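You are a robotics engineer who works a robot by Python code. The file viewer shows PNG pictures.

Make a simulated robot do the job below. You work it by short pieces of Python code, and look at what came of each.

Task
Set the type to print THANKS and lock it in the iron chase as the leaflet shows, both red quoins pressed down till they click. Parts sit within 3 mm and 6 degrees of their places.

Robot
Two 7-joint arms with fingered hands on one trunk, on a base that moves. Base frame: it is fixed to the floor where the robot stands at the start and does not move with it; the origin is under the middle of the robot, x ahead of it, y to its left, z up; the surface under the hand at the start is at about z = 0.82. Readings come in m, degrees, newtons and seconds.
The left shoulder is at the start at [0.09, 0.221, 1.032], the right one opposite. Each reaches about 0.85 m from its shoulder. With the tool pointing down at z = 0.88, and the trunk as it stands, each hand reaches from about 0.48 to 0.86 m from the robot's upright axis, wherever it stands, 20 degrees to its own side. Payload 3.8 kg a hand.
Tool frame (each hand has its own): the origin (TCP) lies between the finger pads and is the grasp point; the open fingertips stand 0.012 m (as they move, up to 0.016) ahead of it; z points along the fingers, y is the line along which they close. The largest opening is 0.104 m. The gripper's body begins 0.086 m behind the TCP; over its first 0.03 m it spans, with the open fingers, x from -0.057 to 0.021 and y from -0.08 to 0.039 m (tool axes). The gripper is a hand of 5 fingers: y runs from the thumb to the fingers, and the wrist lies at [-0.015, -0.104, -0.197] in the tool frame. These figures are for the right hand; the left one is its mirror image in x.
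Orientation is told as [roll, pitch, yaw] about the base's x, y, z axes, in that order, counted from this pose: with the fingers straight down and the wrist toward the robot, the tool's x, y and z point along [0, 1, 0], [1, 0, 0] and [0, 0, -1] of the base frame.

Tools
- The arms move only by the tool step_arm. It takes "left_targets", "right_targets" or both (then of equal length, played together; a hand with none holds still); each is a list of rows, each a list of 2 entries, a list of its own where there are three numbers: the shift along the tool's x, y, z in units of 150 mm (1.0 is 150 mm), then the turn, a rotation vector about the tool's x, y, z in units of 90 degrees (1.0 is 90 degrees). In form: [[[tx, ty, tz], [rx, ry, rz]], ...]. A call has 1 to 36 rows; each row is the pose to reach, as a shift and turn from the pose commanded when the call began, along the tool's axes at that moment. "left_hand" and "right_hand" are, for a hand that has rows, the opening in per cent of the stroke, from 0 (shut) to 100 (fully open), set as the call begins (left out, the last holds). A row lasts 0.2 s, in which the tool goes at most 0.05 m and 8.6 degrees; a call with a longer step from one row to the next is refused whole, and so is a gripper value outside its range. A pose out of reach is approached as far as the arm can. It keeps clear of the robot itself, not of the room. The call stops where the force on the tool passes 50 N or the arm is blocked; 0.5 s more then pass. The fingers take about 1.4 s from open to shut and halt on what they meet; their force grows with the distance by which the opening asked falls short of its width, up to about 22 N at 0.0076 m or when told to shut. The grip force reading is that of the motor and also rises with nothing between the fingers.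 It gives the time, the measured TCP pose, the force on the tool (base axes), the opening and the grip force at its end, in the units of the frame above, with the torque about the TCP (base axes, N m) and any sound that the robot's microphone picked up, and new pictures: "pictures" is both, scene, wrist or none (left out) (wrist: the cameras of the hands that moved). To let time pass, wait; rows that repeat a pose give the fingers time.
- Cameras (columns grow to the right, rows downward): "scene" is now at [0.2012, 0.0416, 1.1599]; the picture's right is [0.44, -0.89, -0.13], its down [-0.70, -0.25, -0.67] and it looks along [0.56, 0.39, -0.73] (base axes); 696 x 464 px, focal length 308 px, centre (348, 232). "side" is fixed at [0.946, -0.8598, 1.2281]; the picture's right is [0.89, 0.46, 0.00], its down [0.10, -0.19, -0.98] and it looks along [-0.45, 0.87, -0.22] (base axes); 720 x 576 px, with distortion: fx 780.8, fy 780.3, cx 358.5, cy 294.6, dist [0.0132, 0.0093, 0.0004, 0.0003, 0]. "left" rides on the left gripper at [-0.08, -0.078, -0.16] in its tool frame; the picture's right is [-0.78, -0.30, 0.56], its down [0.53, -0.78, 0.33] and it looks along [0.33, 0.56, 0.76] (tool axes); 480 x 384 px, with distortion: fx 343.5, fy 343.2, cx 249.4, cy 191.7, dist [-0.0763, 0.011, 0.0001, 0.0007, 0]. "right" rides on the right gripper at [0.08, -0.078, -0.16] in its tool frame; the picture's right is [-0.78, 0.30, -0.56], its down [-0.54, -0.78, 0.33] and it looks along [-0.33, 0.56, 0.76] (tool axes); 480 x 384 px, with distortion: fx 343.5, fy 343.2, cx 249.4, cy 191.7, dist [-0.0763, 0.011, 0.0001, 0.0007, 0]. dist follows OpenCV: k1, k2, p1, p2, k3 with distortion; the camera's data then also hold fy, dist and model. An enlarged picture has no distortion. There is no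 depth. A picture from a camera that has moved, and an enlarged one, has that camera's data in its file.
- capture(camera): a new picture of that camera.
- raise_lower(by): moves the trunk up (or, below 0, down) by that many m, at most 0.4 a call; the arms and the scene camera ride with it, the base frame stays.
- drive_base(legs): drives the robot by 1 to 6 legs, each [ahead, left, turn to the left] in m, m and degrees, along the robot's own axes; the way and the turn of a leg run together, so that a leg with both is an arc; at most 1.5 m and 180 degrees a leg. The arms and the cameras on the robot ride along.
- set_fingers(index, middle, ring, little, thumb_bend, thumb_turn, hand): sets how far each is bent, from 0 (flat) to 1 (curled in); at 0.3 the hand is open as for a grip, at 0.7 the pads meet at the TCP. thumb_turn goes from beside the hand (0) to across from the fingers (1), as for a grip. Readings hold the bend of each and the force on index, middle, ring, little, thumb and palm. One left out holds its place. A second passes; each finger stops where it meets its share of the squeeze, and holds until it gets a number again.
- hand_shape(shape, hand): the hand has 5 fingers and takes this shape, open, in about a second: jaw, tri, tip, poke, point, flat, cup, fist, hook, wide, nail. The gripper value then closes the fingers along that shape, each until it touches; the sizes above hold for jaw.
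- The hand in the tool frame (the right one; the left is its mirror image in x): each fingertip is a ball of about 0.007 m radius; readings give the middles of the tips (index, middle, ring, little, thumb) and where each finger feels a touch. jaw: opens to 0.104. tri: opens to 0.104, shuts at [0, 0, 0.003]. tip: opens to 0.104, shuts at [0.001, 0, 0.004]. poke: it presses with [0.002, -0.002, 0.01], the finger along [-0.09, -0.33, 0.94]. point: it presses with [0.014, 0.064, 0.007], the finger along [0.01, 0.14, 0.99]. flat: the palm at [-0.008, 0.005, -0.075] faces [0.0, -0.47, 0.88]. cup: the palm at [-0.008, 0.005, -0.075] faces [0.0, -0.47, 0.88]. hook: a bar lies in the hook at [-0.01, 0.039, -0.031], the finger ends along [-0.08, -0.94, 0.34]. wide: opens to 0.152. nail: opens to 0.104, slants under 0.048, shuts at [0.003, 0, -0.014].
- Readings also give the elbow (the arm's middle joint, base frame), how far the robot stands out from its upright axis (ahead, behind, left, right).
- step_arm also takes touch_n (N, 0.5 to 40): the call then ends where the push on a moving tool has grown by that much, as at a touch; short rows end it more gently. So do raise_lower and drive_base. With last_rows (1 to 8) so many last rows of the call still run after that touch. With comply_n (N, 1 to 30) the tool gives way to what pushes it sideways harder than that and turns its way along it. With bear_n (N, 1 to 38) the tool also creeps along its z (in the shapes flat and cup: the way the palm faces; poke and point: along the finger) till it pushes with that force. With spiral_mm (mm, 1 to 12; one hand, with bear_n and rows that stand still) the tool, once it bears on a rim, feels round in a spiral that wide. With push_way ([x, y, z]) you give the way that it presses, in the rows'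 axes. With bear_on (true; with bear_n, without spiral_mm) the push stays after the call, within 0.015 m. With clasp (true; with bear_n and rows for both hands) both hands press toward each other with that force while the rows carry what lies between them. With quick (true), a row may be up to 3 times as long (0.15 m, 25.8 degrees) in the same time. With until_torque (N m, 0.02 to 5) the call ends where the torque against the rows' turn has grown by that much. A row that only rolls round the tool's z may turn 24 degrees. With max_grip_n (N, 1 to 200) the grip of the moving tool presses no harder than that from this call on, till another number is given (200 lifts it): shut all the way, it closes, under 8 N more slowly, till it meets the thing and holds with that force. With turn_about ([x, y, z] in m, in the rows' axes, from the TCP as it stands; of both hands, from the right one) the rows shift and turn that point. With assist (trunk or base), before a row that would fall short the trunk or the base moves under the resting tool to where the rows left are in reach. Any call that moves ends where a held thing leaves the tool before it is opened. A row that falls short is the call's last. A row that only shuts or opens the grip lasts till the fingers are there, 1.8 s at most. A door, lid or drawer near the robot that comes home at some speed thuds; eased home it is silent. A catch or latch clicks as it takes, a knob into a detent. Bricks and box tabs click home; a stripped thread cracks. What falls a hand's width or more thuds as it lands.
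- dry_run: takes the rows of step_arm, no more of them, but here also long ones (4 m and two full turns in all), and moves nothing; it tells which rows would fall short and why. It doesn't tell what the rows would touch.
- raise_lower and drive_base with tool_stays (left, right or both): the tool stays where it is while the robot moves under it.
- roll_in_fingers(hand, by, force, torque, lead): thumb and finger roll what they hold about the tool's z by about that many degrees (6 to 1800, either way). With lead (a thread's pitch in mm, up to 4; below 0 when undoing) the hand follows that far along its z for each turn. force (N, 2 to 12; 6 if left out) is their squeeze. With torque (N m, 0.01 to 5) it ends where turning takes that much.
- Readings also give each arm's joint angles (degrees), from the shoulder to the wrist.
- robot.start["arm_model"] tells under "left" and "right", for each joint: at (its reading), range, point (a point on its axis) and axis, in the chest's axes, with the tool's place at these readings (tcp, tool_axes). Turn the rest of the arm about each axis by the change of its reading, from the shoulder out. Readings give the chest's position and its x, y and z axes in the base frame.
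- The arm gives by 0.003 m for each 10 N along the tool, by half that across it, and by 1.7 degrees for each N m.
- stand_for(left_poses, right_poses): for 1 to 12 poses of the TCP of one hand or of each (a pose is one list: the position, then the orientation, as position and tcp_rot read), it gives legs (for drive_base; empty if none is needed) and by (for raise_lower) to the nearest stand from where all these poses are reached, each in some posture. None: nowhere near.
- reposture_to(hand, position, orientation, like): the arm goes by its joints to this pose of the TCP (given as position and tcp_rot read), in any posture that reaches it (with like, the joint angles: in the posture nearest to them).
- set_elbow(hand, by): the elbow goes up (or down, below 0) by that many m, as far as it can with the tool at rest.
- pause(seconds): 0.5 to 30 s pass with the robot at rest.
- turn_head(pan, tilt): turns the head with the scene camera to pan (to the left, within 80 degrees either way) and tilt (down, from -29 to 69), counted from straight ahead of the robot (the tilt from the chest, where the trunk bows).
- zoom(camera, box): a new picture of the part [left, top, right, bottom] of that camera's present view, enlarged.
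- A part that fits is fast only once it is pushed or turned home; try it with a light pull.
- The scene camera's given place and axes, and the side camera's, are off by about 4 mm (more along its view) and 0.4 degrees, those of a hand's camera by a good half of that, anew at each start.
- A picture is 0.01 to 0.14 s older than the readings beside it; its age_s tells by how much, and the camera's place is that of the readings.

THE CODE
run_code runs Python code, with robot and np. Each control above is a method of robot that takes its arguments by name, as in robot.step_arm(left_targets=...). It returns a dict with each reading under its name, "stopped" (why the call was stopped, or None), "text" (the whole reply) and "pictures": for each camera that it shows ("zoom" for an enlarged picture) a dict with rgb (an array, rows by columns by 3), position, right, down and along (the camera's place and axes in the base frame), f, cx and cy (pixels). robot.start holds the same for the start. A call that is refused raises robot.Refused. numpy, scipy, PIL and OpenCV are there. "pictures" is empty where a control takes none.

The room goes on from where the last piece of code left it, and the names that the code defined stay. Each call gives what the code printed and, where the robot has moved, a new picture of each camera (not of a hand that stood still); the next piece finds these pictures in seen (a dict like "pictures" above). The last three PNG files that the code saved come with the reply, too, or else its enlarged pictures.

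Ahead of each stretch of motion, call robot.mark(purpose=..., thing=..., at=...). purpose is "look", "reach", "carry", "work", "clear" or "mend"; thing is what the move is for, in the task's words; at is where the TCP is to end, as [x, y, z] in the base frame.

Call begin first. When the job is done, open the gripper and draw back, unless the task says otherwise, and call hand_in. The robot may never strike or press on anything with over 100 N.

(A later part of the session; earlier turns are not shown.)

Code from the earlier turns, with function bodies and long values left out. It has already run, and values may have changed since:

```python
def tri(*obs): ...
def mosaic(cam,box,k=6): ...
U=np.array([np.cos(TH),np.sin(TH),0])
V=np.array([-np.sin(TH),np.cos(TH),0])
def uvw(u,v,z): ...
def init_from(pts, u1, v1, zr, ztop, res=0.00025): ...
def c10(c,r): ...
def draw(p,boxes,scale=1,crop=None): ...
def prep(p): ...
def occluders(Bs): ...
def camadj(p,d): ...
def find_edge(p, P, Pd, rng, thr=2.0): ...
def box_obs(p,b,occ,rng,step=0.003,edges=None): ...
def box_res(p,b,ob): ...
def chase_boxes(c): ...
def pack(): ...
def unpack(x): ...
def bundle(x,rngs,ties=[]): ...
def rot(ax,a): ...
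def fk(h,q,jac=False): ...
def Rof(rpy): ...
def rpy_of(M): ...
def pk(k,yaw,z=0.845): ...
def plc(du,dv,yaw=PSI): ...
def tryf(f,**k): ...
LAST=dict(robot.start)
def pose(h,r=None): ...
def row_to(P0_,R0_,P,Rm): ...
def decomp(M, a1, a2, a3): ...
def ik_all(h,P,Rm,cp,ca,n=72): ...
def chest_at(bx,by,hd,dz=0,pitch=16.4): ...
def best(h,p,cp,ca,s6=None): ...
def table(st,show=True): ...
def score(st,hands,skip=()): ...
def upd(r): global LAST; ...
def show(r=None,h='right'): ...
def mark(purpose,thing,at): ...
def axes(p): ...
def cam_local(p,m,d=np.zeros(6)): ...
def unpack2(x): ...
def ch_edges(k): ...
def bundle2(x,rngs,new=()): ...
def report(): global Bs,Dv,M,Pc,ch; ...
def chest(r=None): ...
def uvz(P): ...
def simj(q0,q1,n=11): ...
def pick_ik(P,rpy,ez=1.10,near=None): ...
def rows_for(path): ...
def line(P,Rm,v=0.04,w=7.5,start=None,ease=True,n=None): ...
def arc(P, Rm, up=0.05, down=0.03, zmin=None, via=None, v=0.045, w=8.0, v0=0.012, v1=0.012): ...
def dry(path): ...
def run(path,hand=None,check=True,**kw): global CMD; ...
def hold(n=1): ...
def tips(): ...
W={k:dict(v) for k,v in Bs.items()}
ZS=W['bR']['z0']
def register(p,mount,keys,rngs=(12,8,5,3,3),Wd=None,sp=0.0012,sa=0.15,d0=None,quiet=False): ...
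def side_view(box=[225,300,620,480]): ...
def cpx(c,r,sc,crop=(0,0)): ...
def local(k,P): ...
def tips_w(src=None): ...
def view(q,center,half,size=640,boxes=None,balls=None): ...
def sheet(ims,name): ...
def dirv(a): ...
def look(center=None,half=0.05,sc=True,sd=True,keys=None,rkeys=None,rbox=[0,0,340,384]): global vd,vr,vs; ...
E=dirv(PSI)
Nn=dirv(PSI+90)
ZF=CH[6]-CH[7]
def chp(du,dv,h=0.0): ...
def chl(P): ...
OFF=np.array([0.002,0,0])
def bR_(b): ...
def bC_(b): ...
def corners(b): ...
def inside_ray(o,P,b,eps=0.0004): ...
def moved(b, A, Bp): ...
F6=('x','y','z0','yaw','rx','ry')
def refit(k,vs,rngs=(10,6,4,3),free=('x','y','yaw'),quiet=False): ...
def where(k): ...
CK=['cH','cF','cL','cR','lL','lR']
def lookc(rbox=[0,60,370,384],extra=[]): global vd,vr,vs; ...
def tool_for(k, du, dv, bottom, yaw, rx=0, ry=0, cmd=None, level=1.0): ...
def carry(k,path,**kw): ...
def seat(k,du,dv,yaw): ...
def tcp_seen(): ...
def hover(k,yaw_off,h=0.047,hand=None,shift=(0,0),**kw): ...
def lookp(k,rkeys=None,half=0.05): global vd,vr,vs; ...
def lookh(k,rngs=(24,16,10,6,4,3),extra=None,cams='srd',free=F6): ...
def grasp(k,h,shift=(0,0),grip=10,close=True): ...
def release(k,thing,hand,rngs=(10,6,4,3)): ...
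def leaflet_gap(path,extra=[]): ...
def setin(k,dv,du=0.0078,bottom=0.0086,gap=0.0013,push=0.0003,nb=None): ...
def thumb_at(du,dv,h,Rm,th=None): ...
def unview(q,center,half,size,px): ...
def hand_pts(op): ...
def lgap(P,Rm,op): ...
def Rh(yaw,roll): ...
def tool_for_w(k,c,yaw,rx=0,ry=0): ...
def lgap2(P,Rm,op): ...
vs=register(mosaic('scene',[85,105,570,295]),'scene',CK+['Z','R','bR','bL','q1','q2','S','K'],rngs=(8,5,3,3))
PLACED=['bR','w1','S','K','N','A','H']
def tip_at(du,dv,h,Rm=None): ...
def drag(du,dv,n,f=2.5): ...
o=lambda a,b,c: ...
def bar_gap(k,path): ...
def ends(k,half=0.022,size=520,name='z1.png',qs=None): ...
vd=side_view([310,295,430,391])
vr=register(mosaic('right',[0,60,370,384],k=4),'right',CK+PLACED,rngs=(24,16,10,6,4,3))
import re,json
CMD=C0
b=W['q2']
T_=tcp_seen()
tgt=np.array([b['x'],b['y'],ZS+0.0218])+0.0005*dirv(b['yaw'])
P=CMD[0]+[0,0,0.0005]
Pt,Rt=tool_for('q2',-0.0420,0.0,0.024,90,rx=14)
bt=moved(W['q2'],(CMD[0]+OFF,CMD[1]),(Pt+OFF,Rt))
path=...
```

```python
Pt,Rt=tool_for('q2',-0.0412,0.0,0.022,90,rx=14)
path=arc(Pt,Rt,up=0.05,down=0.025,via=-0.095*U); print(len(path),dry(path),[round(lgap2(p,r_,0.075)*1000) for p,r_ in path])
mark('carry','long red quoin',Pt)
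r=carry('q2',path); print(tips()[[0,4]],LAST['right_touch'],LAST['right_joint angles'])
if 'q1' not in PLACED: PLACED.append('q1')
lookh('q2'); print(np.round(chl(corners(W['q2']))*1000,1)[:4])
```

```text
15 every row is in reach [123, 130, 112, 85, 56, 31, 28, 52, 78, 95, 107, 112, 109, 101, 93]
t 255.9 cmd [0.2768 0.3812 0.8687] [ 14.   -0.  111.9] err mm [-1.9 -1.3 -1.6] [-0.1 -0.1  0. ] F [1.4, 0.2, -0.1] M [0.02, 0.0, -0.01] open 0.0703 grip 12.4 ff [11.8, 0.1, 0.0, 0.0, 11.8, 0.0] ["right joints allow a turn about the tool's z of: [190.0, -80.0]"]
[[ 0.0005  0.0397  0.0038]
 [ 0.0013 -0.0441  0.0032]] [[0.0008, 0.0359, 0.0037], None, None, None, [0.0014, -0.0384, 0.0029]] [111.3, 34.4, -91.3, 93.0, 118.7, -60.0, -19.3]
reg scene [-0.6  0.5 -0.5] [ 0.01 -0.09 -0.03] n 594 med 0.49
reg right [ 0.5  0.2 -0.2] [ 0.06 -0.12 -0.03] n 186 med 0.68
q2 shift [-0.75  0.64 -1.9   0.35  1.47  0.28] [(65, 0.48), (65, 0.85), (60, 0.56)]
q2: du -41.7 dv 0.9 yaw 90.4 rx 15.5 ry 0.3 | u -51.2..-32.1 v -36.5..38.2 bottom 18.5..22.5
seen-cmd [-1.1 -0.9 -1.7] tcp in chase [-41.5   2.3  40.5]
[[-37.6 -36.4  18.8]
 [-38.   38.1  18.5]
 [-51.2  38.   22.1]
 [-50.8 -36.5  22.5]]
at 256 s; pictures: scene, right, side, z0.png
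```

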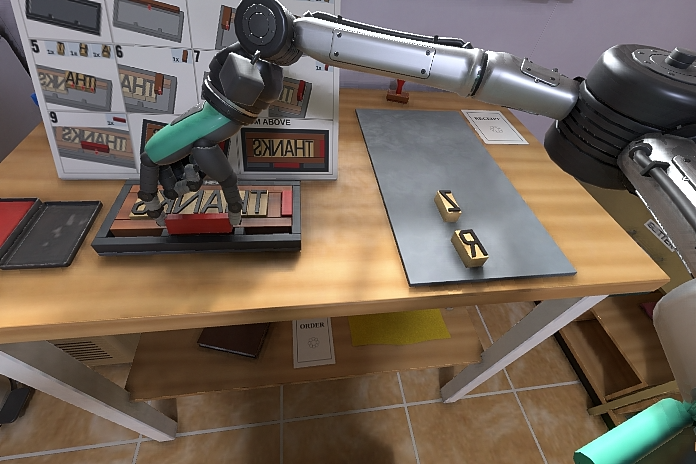

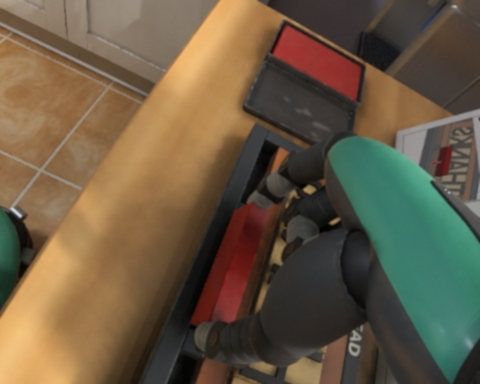

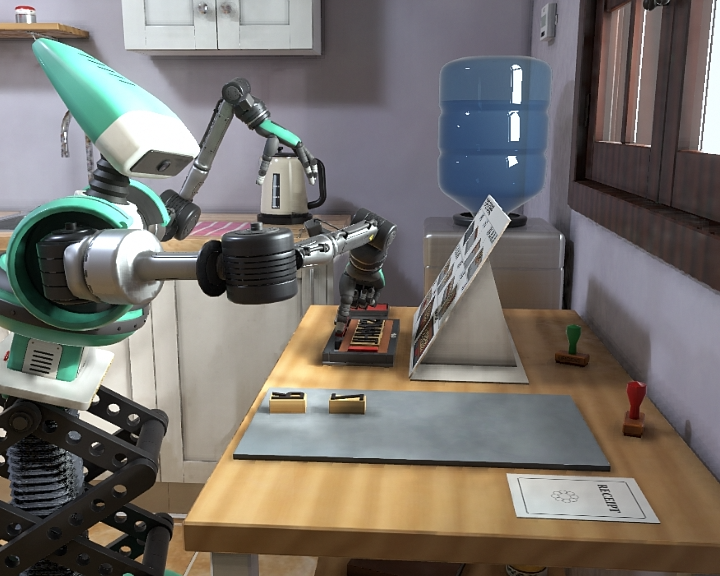

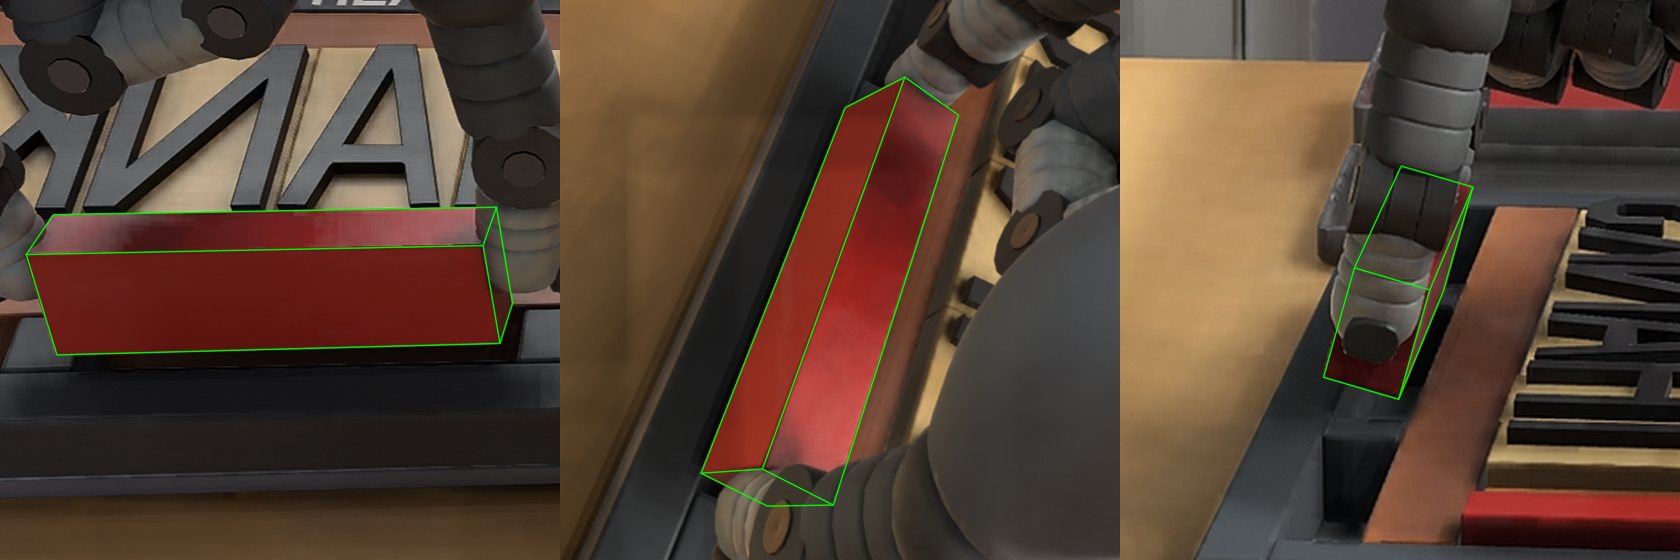

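```python
def q2_pose(du_f,h_f,roll,dv=0.0):
    # tool pose from the place of the quoin's foot-side bottom edge (mm)
    b=W['q2']; a=np.radians(roll); w=b['W']*500; h=b['h']*500
    du=du_f+w*np.cos(a)+h*np.sin(a); hc=h_f-w*np.sin(a)+h*np.cos(a)
    return tool_for('q2',du/1000,dv/1000,(hc-h)/1000,90.1,rx=roll)
Pt,Rt=q2_pose(-50.1,16.8,15.5)
mark('carry','long red quoin',Pt)
r=carry('q2',[(Pt+[0,0,0.0035],Rt),(Pt,Rt)])
lookh('q2',rngs=(8,5,3)); print(np.round(chl(corners(W['q2']))*1000,1)[:4])
```

```text
t 256.7 cmd [0.278  0.3806 0.8632] [ 14.   -0.3 111.6] err mm [-1.4 -0.3 -1.8] [ 0.1  0.  -0.2] F [0.3, -0.4, -0.7] M [0.0, 0.01, 0.02] open 0.0705 grip 12.1 ff [11.4, 0.0, 0.0, 0.0, 11.4, 0.0] ["right joints allow a turn about the tool's z of: [190.0, -90.0]"]
reg scene [-0.6  0.4 -0.4] [ 0.02 -0.09 -0.02] n 616 med 0.51
reg right [ 1.1  1.2 -0.2] [ 0.1  -0.17  0.03] n 182 med 0.55
q2 shift [ 0.13  0.66  1.02 -1.06  0.01  0.04] [(68, 0.38), (64, 0.66), (59, 0.95)]
q2: du -40.4 dv 0.6 yaw 89.0 rx 15.5 ry 0.0 | u -50.4..-30.4 v -36.8..38.0 bottom 14.1..17.9
seen-cmd [ 0.1  1.2 -1.8] tcp in chase [-38.7   2.9  34.9]
[[-37.2 -36.8  14.2]
 [-35.9  37.8  14.1]
 [-49.1  38.   17.8]
 [-50.4 -36.5  17.9]]
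at 257 s; pictures: scene, right, side, z0.png
```

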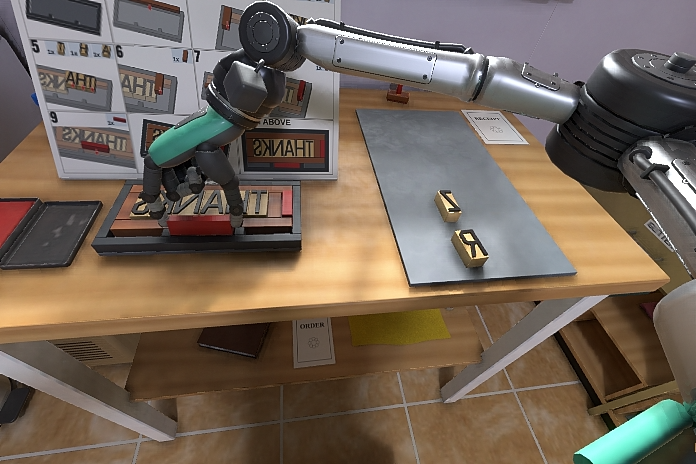

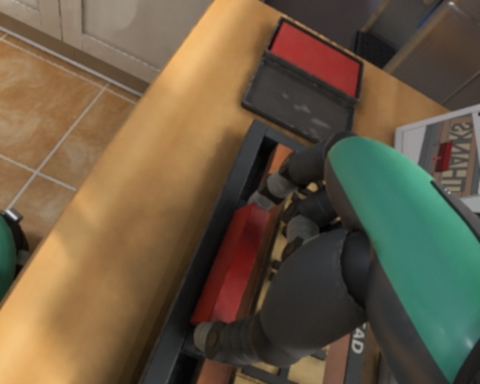

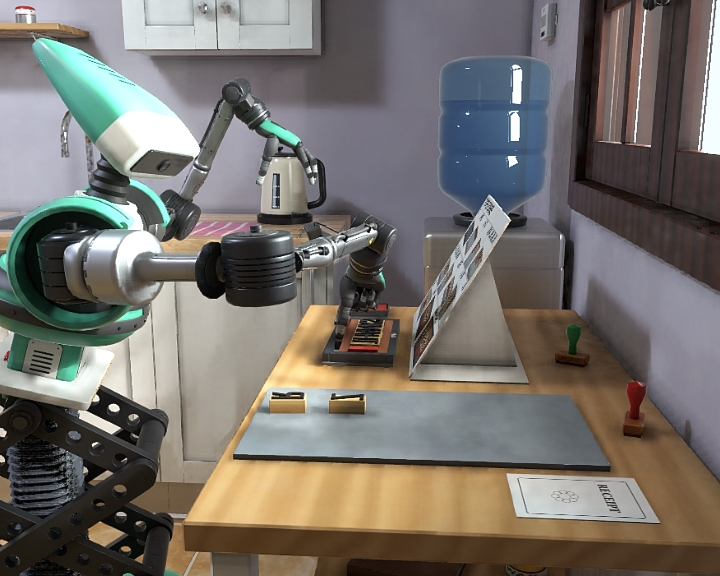

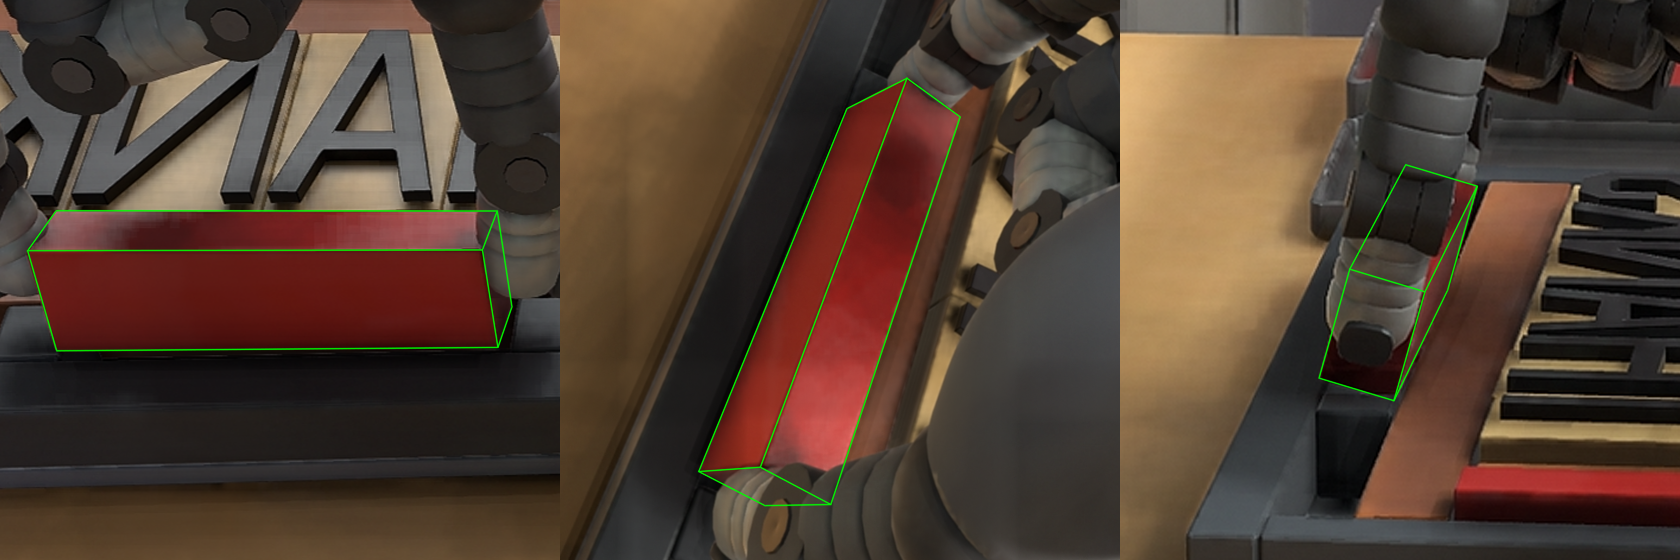

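```python
P1,Rt=q2_pose(-49.9,16.5,15.5); P2,_=q2_pose(-48.4,16.3,15.5)
mark('work','long red quoin',P2)
r=carry('q2',[(P1,Rt),(P2,Rt)])
lookh('q2',rngs=(8,5,3),extra=[k for k in PLACED if k!='bL']); print(np.round(chl(corners(W['q2']))*1000,1)[:4])
refit('bL',[vs,vr,vd],rngs=(8,5,3)); where('bL')
sheet([view(vd,chp(-0.035,0,0.015),0.04,900,boxes=[W['bL']]),view(vr,chp(-0.04,0,0.02),0.06,900,boxes=[W['bL']])],'z1.png')
```

```text
t 257.6 cmd [0.2795 0.3806 0.8617] [ 14.   -0.4 112.7] err mm [-1.6 -1.6  0.4] [ 0.  -0.  -0.3] F [-1.1, -1.0, 1.1] M [0.0, 0.02, 0.0] open 0.0697 grip 11.7 ff [12.2, 0.0, 0.1, 0.0, 12.2, 0.0] ["right joints allow a turn about the tool's z of: [190.0, -80.0]"]
reg scene [-0.7  0.6 -0.5] [ 0.01 -0.1  -0.02] n 554 med 0.51
reg right [ 0.8  0.5 -0.6] [-0.02 -0.19  0.1 ] n 163 med 0.8
q2 shift [-0.02  0.45  0.5   1.5   2.08 -0.01] [(67, 0.39), (66, 0.83), (57, 0.76)]
q2: du -38.9 dv 0.4 yaw 91.6 rx 17.6 ry -0.0 | u -49.6..-28.3 v -37.1..37.9 bottom 13.0..17.1
seen-cmd [-0.4 -1.2 -0.2] tcp in chase [-38.7   0.4  35. ]
[[-34.5 -36.7  13. ]
 [-36.5  37.8  13. ]
 [-49.6  37.4  17.1]
 [-47.5 -37.1  17.1]]
bL shift [ 1.23  0.46 -0.29] [(58, 0.48), (28, 0.73), (26, 0.3)]
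bL: du -26.3 dv 0.4 yaw -90.1 rx 0.0 ry 0.0 | u -34.4..-18.3 v -111.6..112.3 bottom 0.0..0.0
at 258 s; pictures: scene, side, z0.png, z1.png
```

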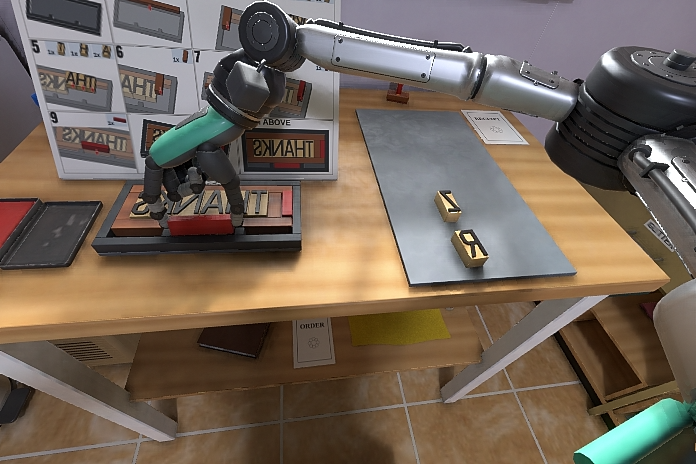

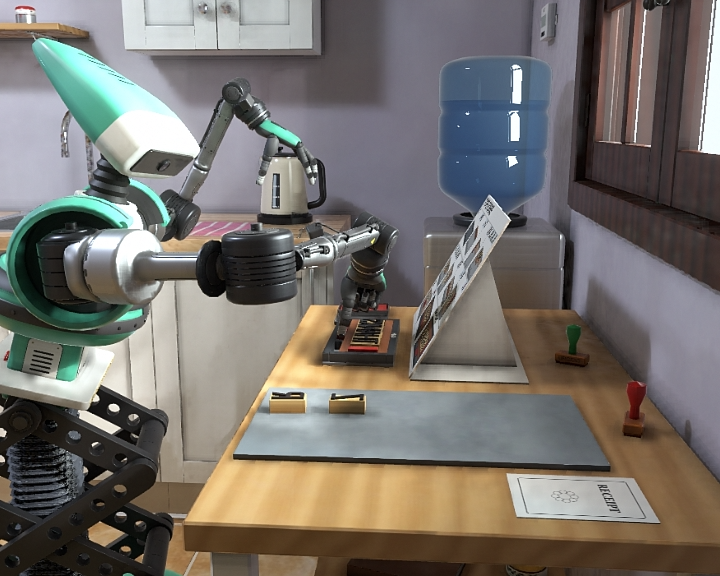

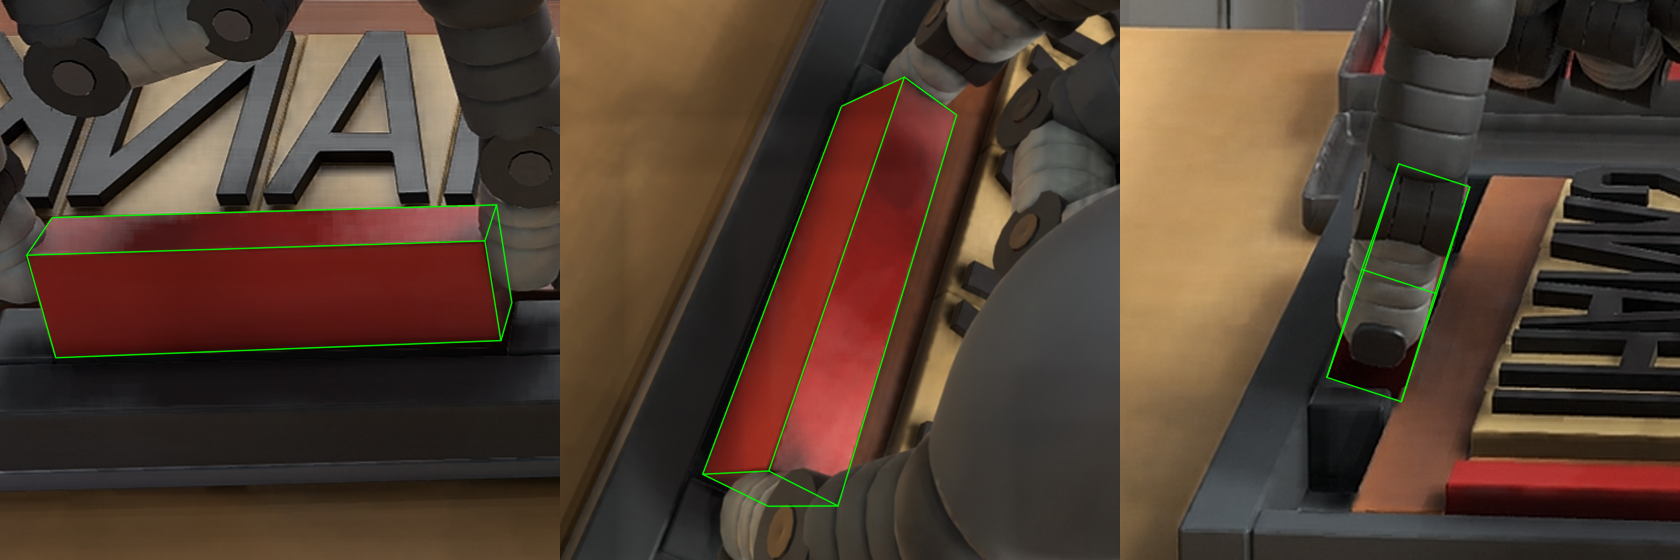

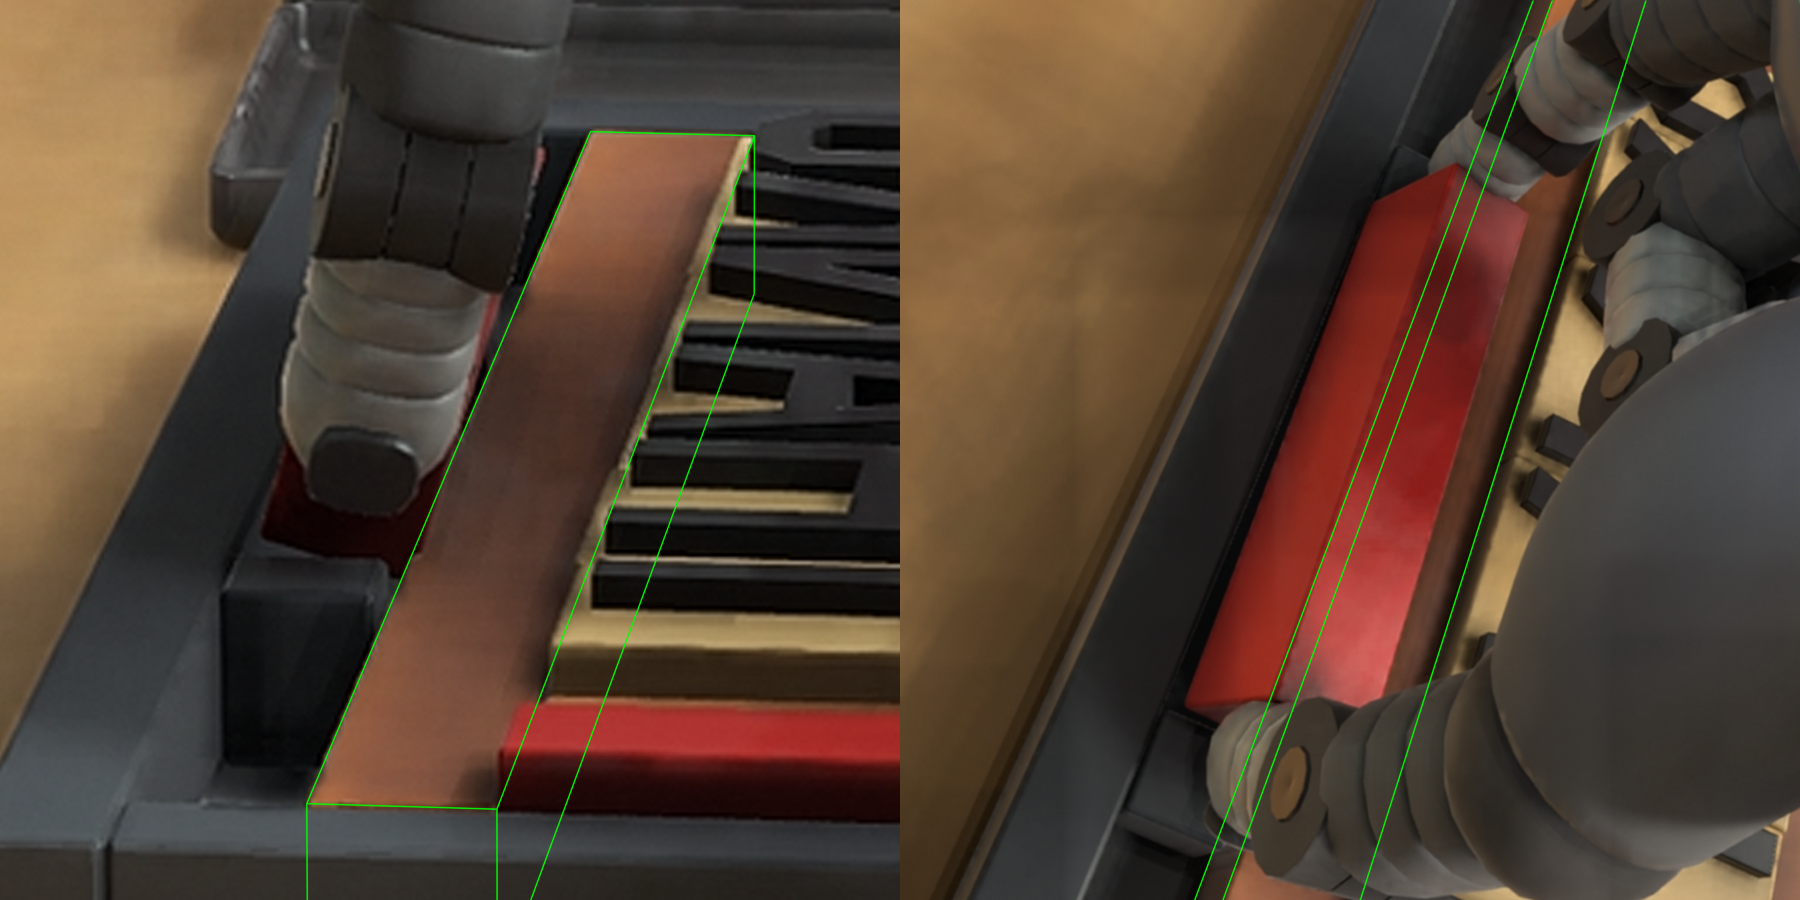

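```python
path=[q2_pose(-48.6,16.7,11,-0.1),q2_pose(-48.7,14.9,5,-0.1),q2_pose(-48.7,12.6,0.7,-0.1),q2_pose(-48.7,10.5,0,-0.1)]
mark('carry','long red quoin',path[-1][0])
r=carry('q2',path,touch_n=3)
lookh('q2',rngs=(8,5,3)); print(np.round(chl(corners(W['q2']))*1000,1)[:4])
```

```text
t 259.6 cmd [0.2739 0.3778 0.858 ] [ -3.6  -0.5 111.3] err mm [-1.  -1.  -0.1] [ 0.1  0.3 -0.1] F [-0.1, 0.1, -0.5] M [0.0, 0.01, 0.0] open 0.0707 grip 11.9 ff [11.6, 0.0, 0.0, 0.0, 11.5, 0.1] ["right joints allow a turn about the tool's z of: [200.0, -160.0]"]
reg scene [-0.7  0.6 -0.4] [ 0.01 -0.09 -0.03] n 619 med 0.52
reg right [ 1.   0.5 -1. ] [-0.   -0.09  0.02] n 176 med 0.66
q2 shift [-0.54  0.04 -0.76  0.23 -0.59 -0.24] [(47, 0.33), (49, 1.28), (41, 0.75)]
q2: du -42.3 dv 0.1 yaw 90.3 rx -0.6 ry -0.2 | u -49.5..-35.2 v -37.2..37.5 bottom 9.5..10.0
seen-cmd [ 0.2 -0.4 -1. ] tcp in chase [-44.1   0.2  30.5]
[[-35.2 -37.1   9.7]
 [-35.6  37.5  10. ]
 [-49.3  37.4   9.8]
 [-48.9 -37.1   9.5]]
at 260 s; pictures: scene, right, side, z0.png
```

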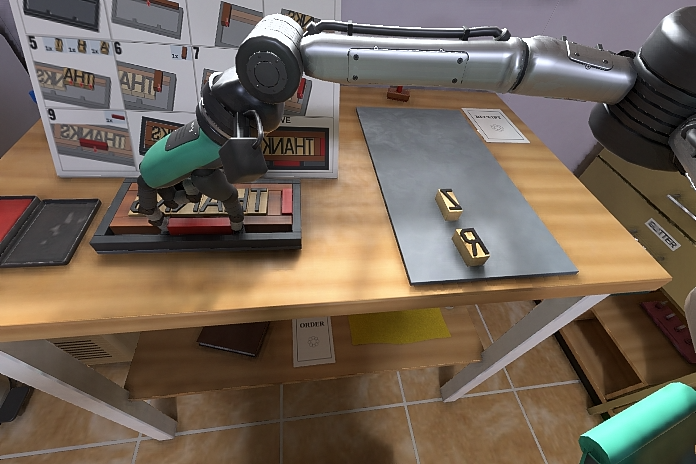

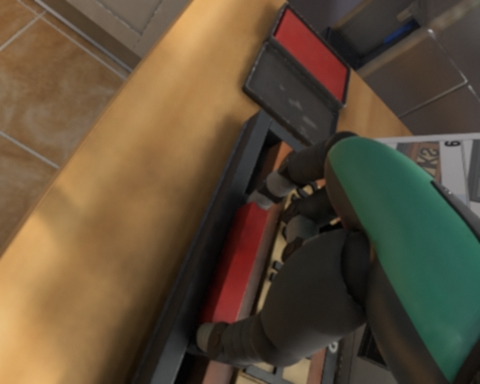

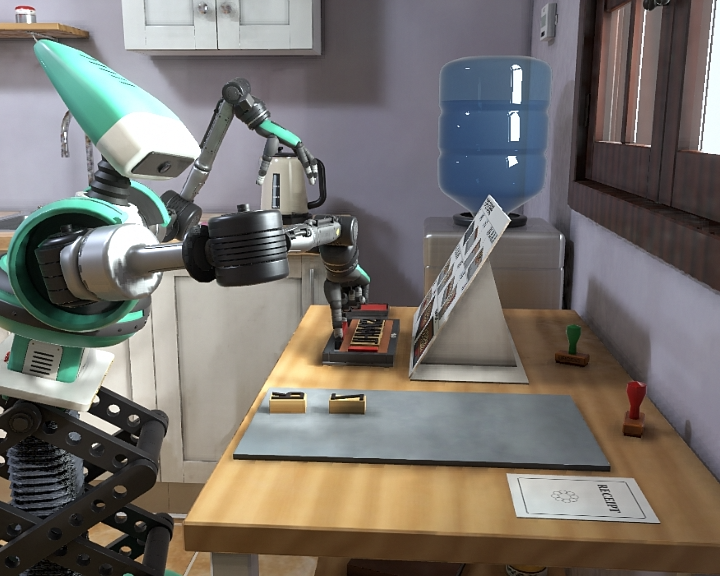

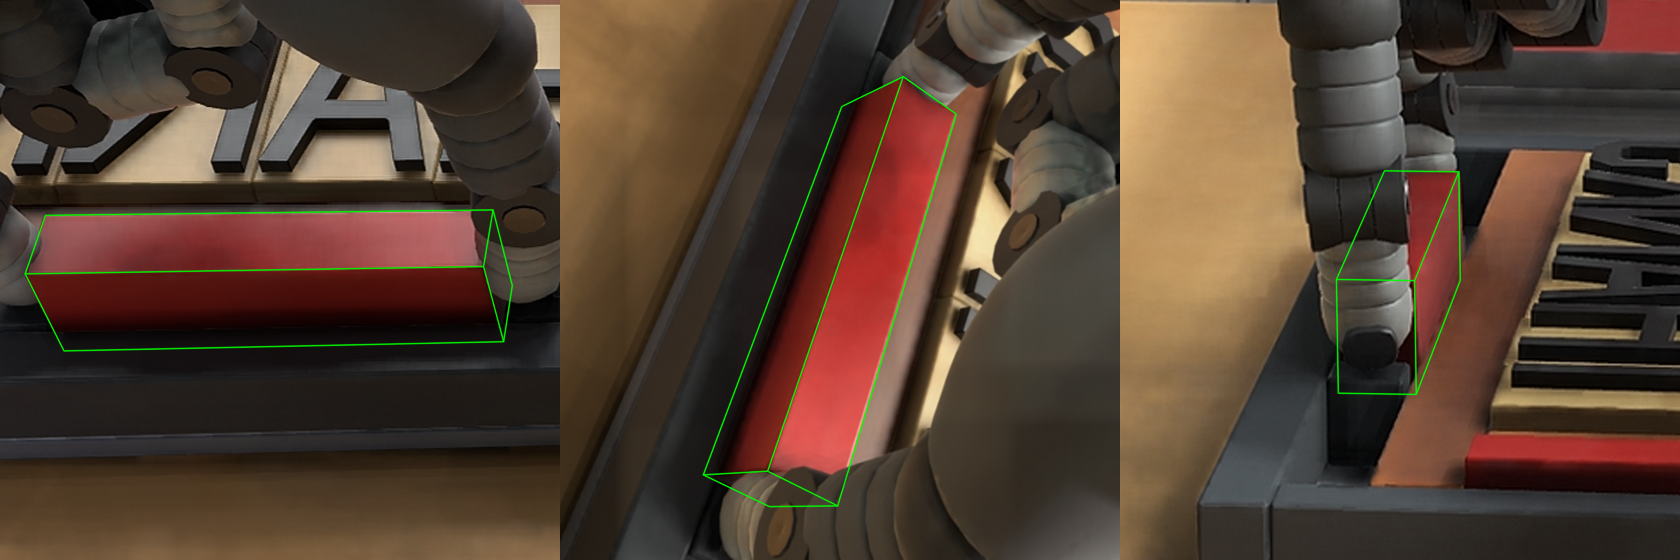

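```python
mark('clear','long red quoin',CMD[0])
r=run([(CMD[0]+0.0006*E,CMD[1])],hand=79)
seat('q2',-0.0417,0.0,90); W['q2']['z0']=ZF+0.0015
lookh('q2',rngs=(6,4,3),free=('x','y','z0','yaw')); refit('q2',[vs,vr,vd],rngs=(4,3),free=F6); where('q2')
print(np.round(chl(tips_w(tcp_seen()))*1000,1))
for k in PLACED: refit(k,[vs,vr,vd],rngs=(4,3),quiet=True); where(k)
```

```text
t 260.9 cmd [0.2745 0.378  0.858 ] [ -3.6  -0.5 111.3] err mm [-1.6 -1.1  0.4] [ 0.1  0.3 -0.1] F [-0.2, 0.6, -0.5] M [-0.01, 0.01, -0.01] open 0.0839 grip 0.1 ff [0.1, 0.0, 0.0, 0.1, 0.1, 0.0] ["right joints allow a turn about the tool's z of: [200.0, -160.0]"]
reg scene [-0.7  0.7 -0.4] [-0.01 -0.09 -0.04] n 616 med 0.51
reg right [ 1.3  0.8 -0.9] [-0.03 -0.05  0.03] n 178 med 0.71
q2 shift [-0.14  0.48 -0.23  0.32] [(43, 0.81), (41, 0.76), (37, 0.62)]
q2: du -41.6 dv 0.5 yaw 90.3 rx 0.0 ry 0.0 | u -48.7..-34.6 v -36.8..37.8 bottom 1.3..1.3
seen-cmd [-0.2 -0.4 -0.5] tcp in chase [-43.8   0.4  31. ]
q2 shift [-0.43 -0.19 -0.01 -0.24  2.5  -0.02] [(44, 0.23), (41, 0.47), (37, 0.47)]
q2: du -42.1 dv 0.5 yaw 90.1 rx 2.5 ry -0.0 | u -49.4..-34.8 v -36.8..37.8 bottom 1.0..1.6
[[-43.8  48.5  27.7]
 [-37.4  -3.2  81.5]
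 [-43.5 -48.8  27.6]]
bR: du 41.2 dv 0.3 yaw -90.0 rx 0.0 ry 0.0 | u 33.3..49.0 v -111.7..112.3 bottom 0.0..0.0
w1: du 6.9 dv 103.6 yaw 0.0 rx 0.0 ry 0.0 | u -18.3..32.1 v 94.8..112.5 bottom 0.0..0.0
S: du 7.4 dv 83.2 yaw 0.1 rx 0.0 ry 0.0 | u -18.0..32.7 v 71.8..94.7 bottom 0.0..0.0
K: du 7.3 dv 57.5 yaw 0.1 rx 0.0 ry 0.0 | u -18.1..32.6 v 43.5..71.5 bottom 0.0..0.0
N: du 7.5 dv 26.7 yaw 0.3 rx 0.0 ry 0.0 | u -17.8..32.9 v 9.6..43.8 bottom 0.0..0.0
A: du 7.7 dv -6.1 yaw 0.3 rx 0.0 ry 0.0 | u -17.6..33.1 v -22.2..10.0 bottom 0.0..0.0
H: du 7.1 dv -37.5 yaw 0.2 rx 0.0 ry 0.0 | u -18.3..32.5 v -52.6..-22.5 bottom 0.0..0.0
T: du 7.7 dv -64.8 yaw -0.1 rx 0.0 ry 0.0 | u -17.7..33.0 v -77.4..-52.3 bottom 0.0..0.0
w2: du 7.4 dv -87.2 yaw 1.0 rx 0.0 ry 0.0 | u -18.1..32.8 v -96.5..-78.0 bottom 0.0..0.0
bL: du -26.4 dv 0.4 yaw -90.1 rx 0.0 ry 0.0 | u -34.4..-18.3 v -111.6..112.4 bottom 0.0..0.0
q1: du 7.0 dv -105.0 yaw 0.7 rx 0.0 ry 0.0 | u -18.2..32.2 v -112.1..-97.9 bottom 0.2..0.2
at 261 s; pictures: scene, right, side, z0.png
```

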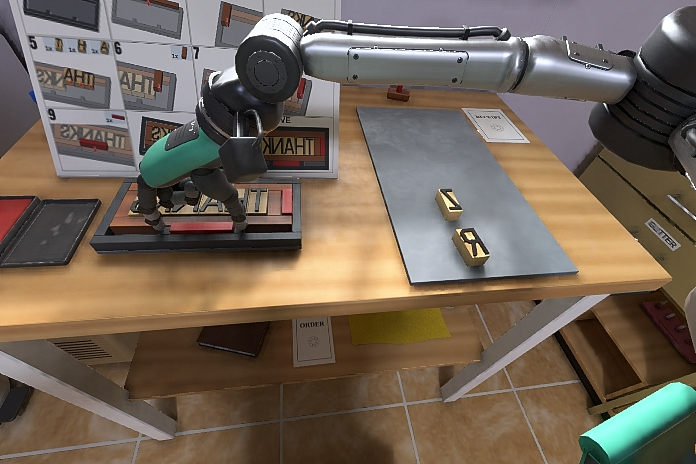

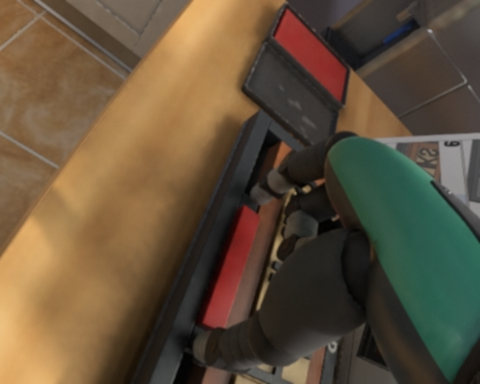

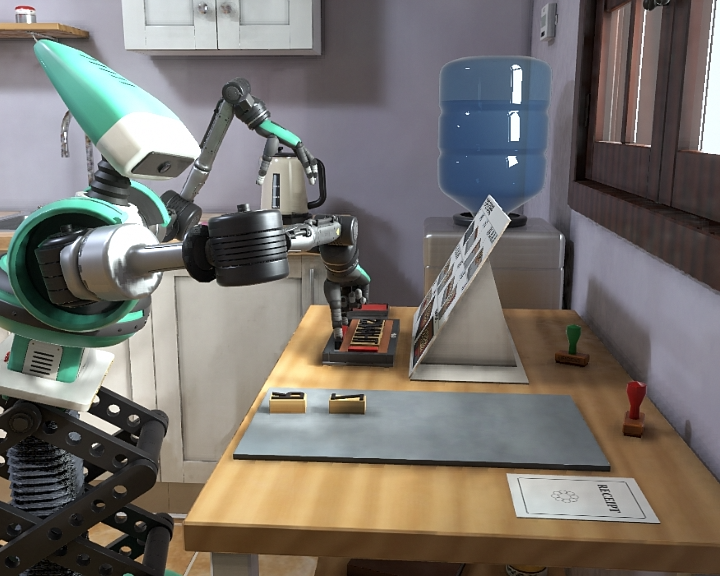

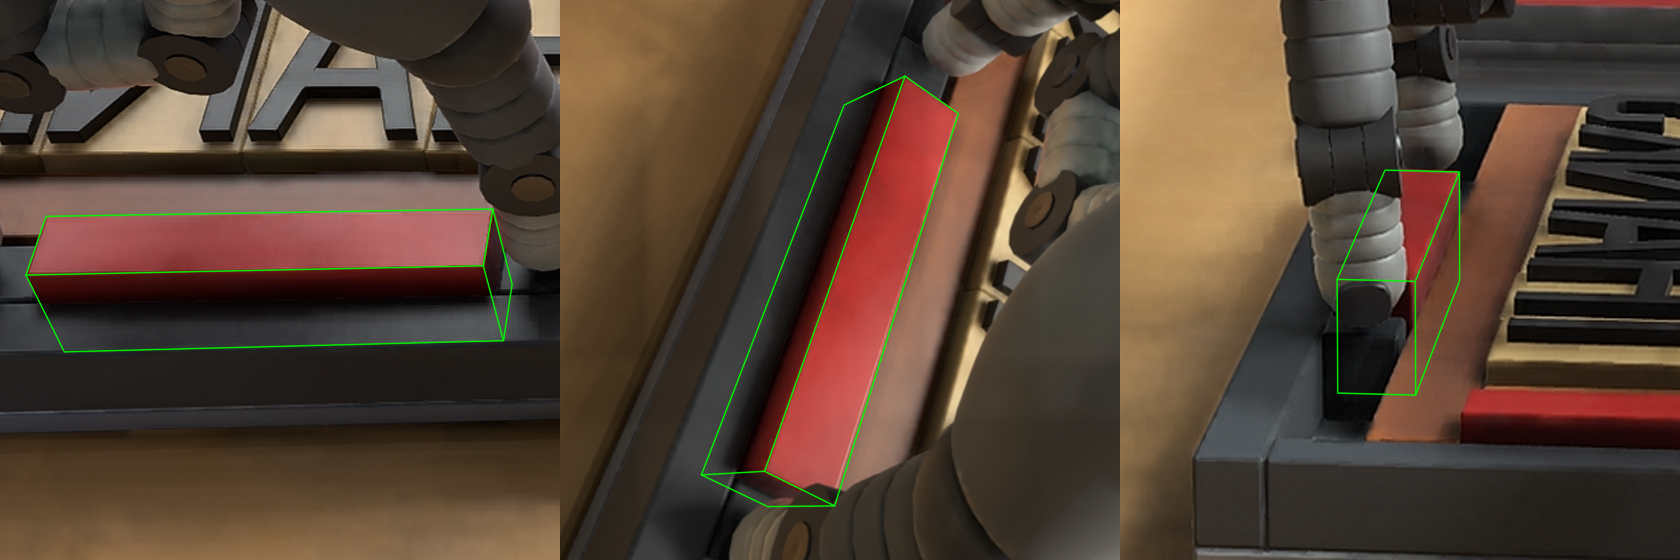

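```python
Rp=Rof([0,0,111.7]); P=CMD[0]+[0,0,0.0105]+0.0019*E+0.001*Nn
mark('reach','long red quoin',P)
r=run([(P-[0,0,0.003],Rp),(P,Rp)])
mark('work','long red quoin',P-[0,0,0.007])
r=run(hold(5),hand=0,max_grip_n=15,bear_n=16)
print(tips()[[0,4]],LAST['right_touch'],LAST['right_mean force'])
lookc(extra=PLACED)
sheet([view(q,bC_(W['q2'])+[0,0,0.01],0.05,560,boxes=[W['q2']]) for q in(vs,vr,vd)],'z0.png')
```

```text
t 261.8 cmd [0.2759 0.3796 0.8685] [  0.    0.  111.7] err mm [-0.6  1.1 -1.3] [-0.2  0.  -0. ] F [0.1, 1.1, -0.3] M [-0.01, 0.02, 0.01] open 0.0841 grip 0.1 ff [0.0, 0.0, 0.0, 0.0, 0.1, 0.0] ["right joints allow a turn about the tool's z of: [200.0, -150.0]"]
t 266.3 cmd [0.2759 0.3796 0.8685] [  0.    0.  111.7] err mm [-1.2 -0.2 -7.6] [-0.1 -0.1 -0.1] F [0.7, -4.1, 17.7] M [-0.28, -0.05, 0.01] open 0.0 grip 15.1 ff [0.0, 0.1, 0.1, 0.0, 21.5, 0.1] ["right joints allow a turn about the tool's z of: [200.0, -150.0]", 'heard: snap']
[[ 0.0019  0.0017  0.0037]
 [-0.001  -0.0086  0.0047]] [None, None, None, None, [0.0023, -0.0111, 0.0099]] [0.47, -2.94, 11.46]
reg scene [-0.8  0.6 -0.5] [ 0.01 -0.11 -0.02] n 634 med 0.48
reg right [ 1.3 -0.2 -0.3] [ 0.01 -0.19 -0.02] n 211 med 0.57
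at 266 s; pictures: scene, right, side, z0.png
```

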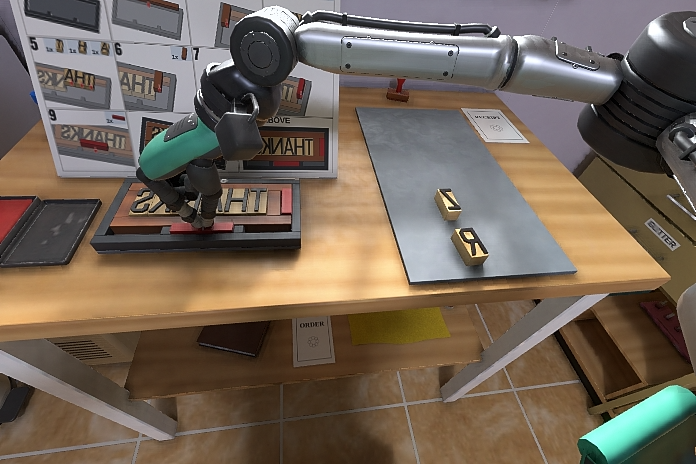

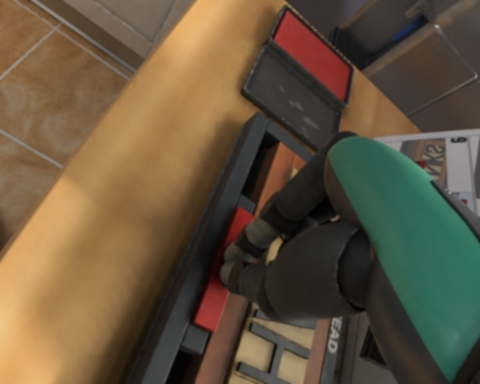

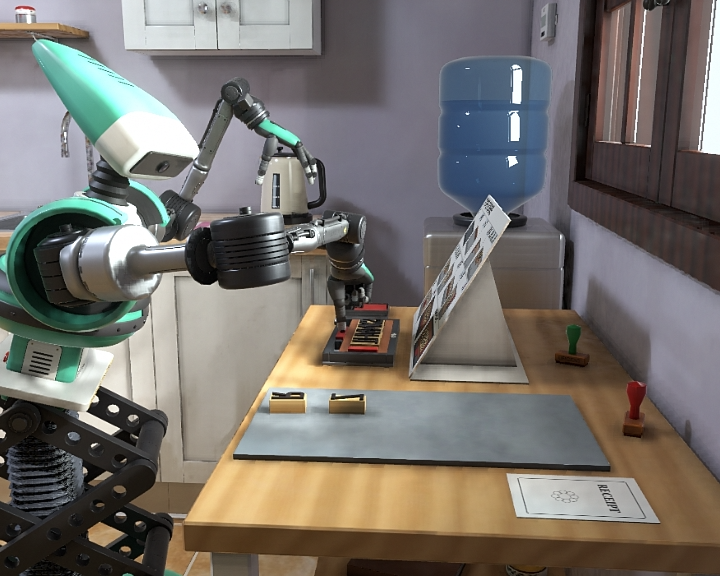

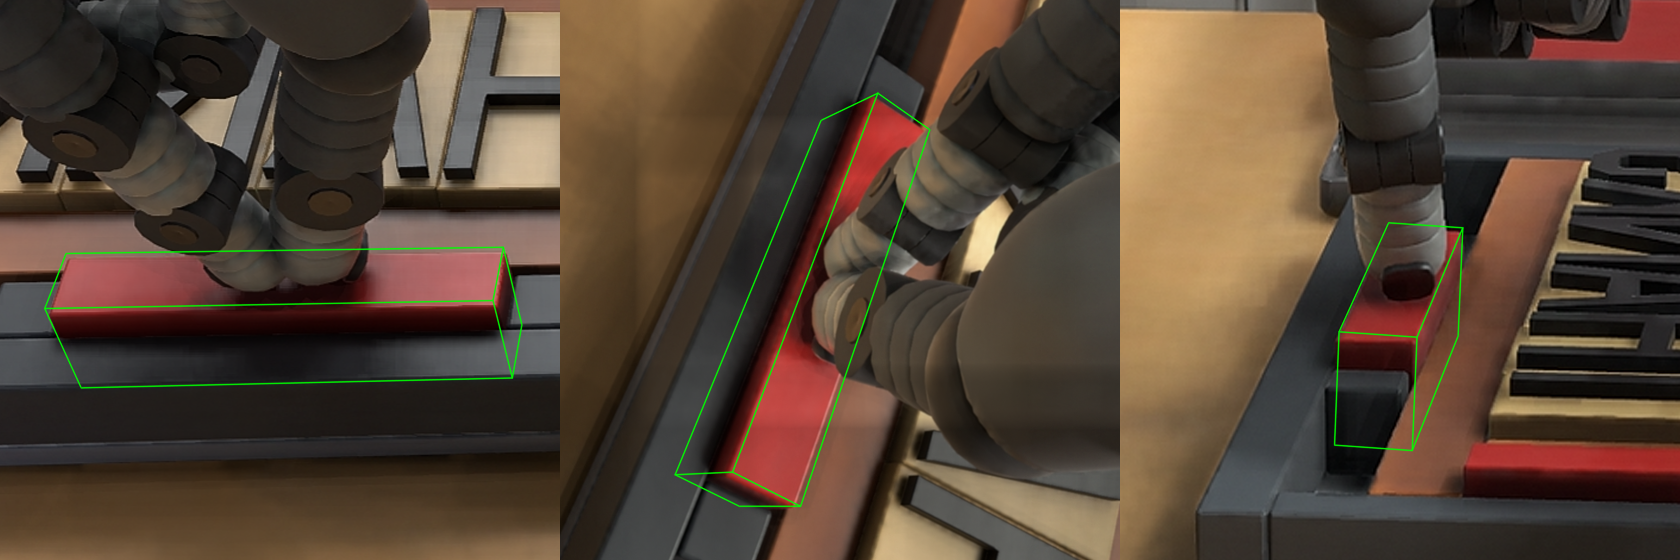

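```python
def resync():
    global CMD
    t=robot.dry_run(right_targets=[[[0,0,0],[0,0,0]]])['text']
    ft=np.array(json.loads(re.search(r'\(base frame\): (\[\[.*\]\])',t).group(1)))
    Pc=(ft-tips()@CMD[1].T).mean(0); CMD=[CMD[0]+CMD[1][:,2]*((Pc-CMD[0])@CMD[1][:,2]),CMD[1]]; print('cmd',CMD[0])
resync()
Pe=chp(-0.06,-0.26,0.16); Re=Rof([0,0,85])
mark('clear','long red quoin',Pe)
r=run([(CMD[0]+[0,0,0.011],CMD[1]),(CMD[0]+[0,0,0.028],CMD[1])])
path=line(Pe,Re,v=0.042); print(len(path),dry(path),[round(lgap2(p,r_,0.104)*1000) for p,r_ in path])
r=run(path,hand=100)
vs=register(mosaic('scene',[85,105,570,295]),'scene',CK+['Z','R'],rngs=(8,5,3,3)); vd=side_view()
W['q2'].update(z0=ZF+0.0004,rx=0.,ry=0.)
for k in ('q1','q2'): refit(k,[vs,vd],rngs=(5,4,3),free=('x','y','z0','yaw'),quiet=True)
for k in PLACED+['q2']:
    if k[0]!='q': refit(k,[vs,vd],rngs=(4,3),quiet=True)
    where(k)
for k in ('Z','R'): refit(k,[vs,vd],rngs=(4,3))
sheet([view(vs,chp(0,0,0.015),0.15,1500)[400:1100]],'z1.png')
sheet([view(vd,chp(0,0,0.015),0.075,1100)[250:850]],'z0.png')
```

```text
cmd [0.2759 0.3796 0.8529]
t 267.2 cmd [0.2759 0.3796 0.8809] [  0.    0.  111.7] err mm [-2.5  1.2  0.4] [-0.1 -0.  -0. ] F [0.1, -0.5, -0.4] M [-0.01, 0.01, 0.01] open 0.0 grip 15.3 ff [0.1, 0.0, 0.0, 0.0, 0.1, 0.0] ["right joints allow a turn about the tool's z of: [200.0, -150.0]"]
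9 every row is in reach [117, 123, 130, 138, 147, 154, 159, 164, 168]
t 269.5 cmd [0.3555 0.1296 0.9865] [ 0.  0. 85.] err mm [-2.1 -0.5 -0.2] [ 0.2 -0.  -0.1] F [-0.6, -0.6, -0.7] M [0.03, -0.01, 0.02] open 0.104 grip 0.1 ff [0.1, 0.1, 0.0, 0.0, 0.0, 0.1] ["right joints allow a turn about the tool's z of: [170.0, -160.0]"]
reg scene [-1.   0.5 -0.6] [ 0.02 -0.15 -0.04] n 305 med 0.46
bR: du 41.1 dv 0.2 yaw -90.0 rx 0.0 ry 0.0 | u 33.2..49.0 v -111.8..112.2 bottom 0.0..0.0
w1: du 6.9 dv 103.7 yaw 0.0 rx 0.0 ry 0.0 | u -18.3..32.2 v 94.8..112.5 bottom 0.0..0.0
S: du 7.3 dv 83.2 yaw 0.5 rx 0.0 ry 0.0 | u -18.1..32.7 v 71.6..94.8 bottom 0.0..0.0
K: du 7.2 dv 57.6 yaw 0.1 rx 0.0 ry 0.0 | u -18.1..32.6 v 43.6..71.5 bottom 0.0..0.0
N: du 7.5 dv 26.7 yaw 0.3 rx 0.0 ry 0.0 | u -17.8..32.9 v 9.6..43.8 bottom 0.0..0.0
A: du 7.7 dv -6.0 yaw 0.3 rx 0.0 ry 0.0 | u -17.7..33.1 v -22.1..10.2 bottom 0.0..0.0
H: du 7.1 dv -37.7 yaw 0.2 rx 0.0 ry 0.0 | u -18.3..32.5 v -52.7..-22.7 bottom 0.0..0.0
T: du 7.6 dv -64.8 yaw 0.1 rx 0.0 ry 0.0 | u -17.7..32.9 v -77.4..-52.3 bottom 0.0..0.0
w2: du 7.2 dv -87.2 yaw 0.9 rx 0.0 ry 0.0 | u -18.3..32.6 v -96.5..-78.0 bottom 0.0..0.0
bL: du -26.3 dv 0.4 yaw -90.1 rx 0.0 ry 0.0 | u -34.4..-18.2 v -111.6..112.3 bottom 0.0..0.0
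q1: du 7.1 dv -105.0 yaw 0.6 rx 0.0 ry 0.0 | u -18.1..32.3 v -112.0..-97.9 bottom 0.2..0.2
q2: du -42.0 dv 0.2 yaw 90.0 rx 0.0 ry 0.0 | u -48.8..-35.1 v -37.0..37.5 bottom 0.2..0.2
Z shift [-0.01  0.12 -0.09] [(60, 0.38), (65, 0.34)]
R shift [ 0.21 -0.71  1.48] [(52, 0.35), (64, 1.04)]
at 269 s; pictures: scene, right, side, z1.png, z0.png
```

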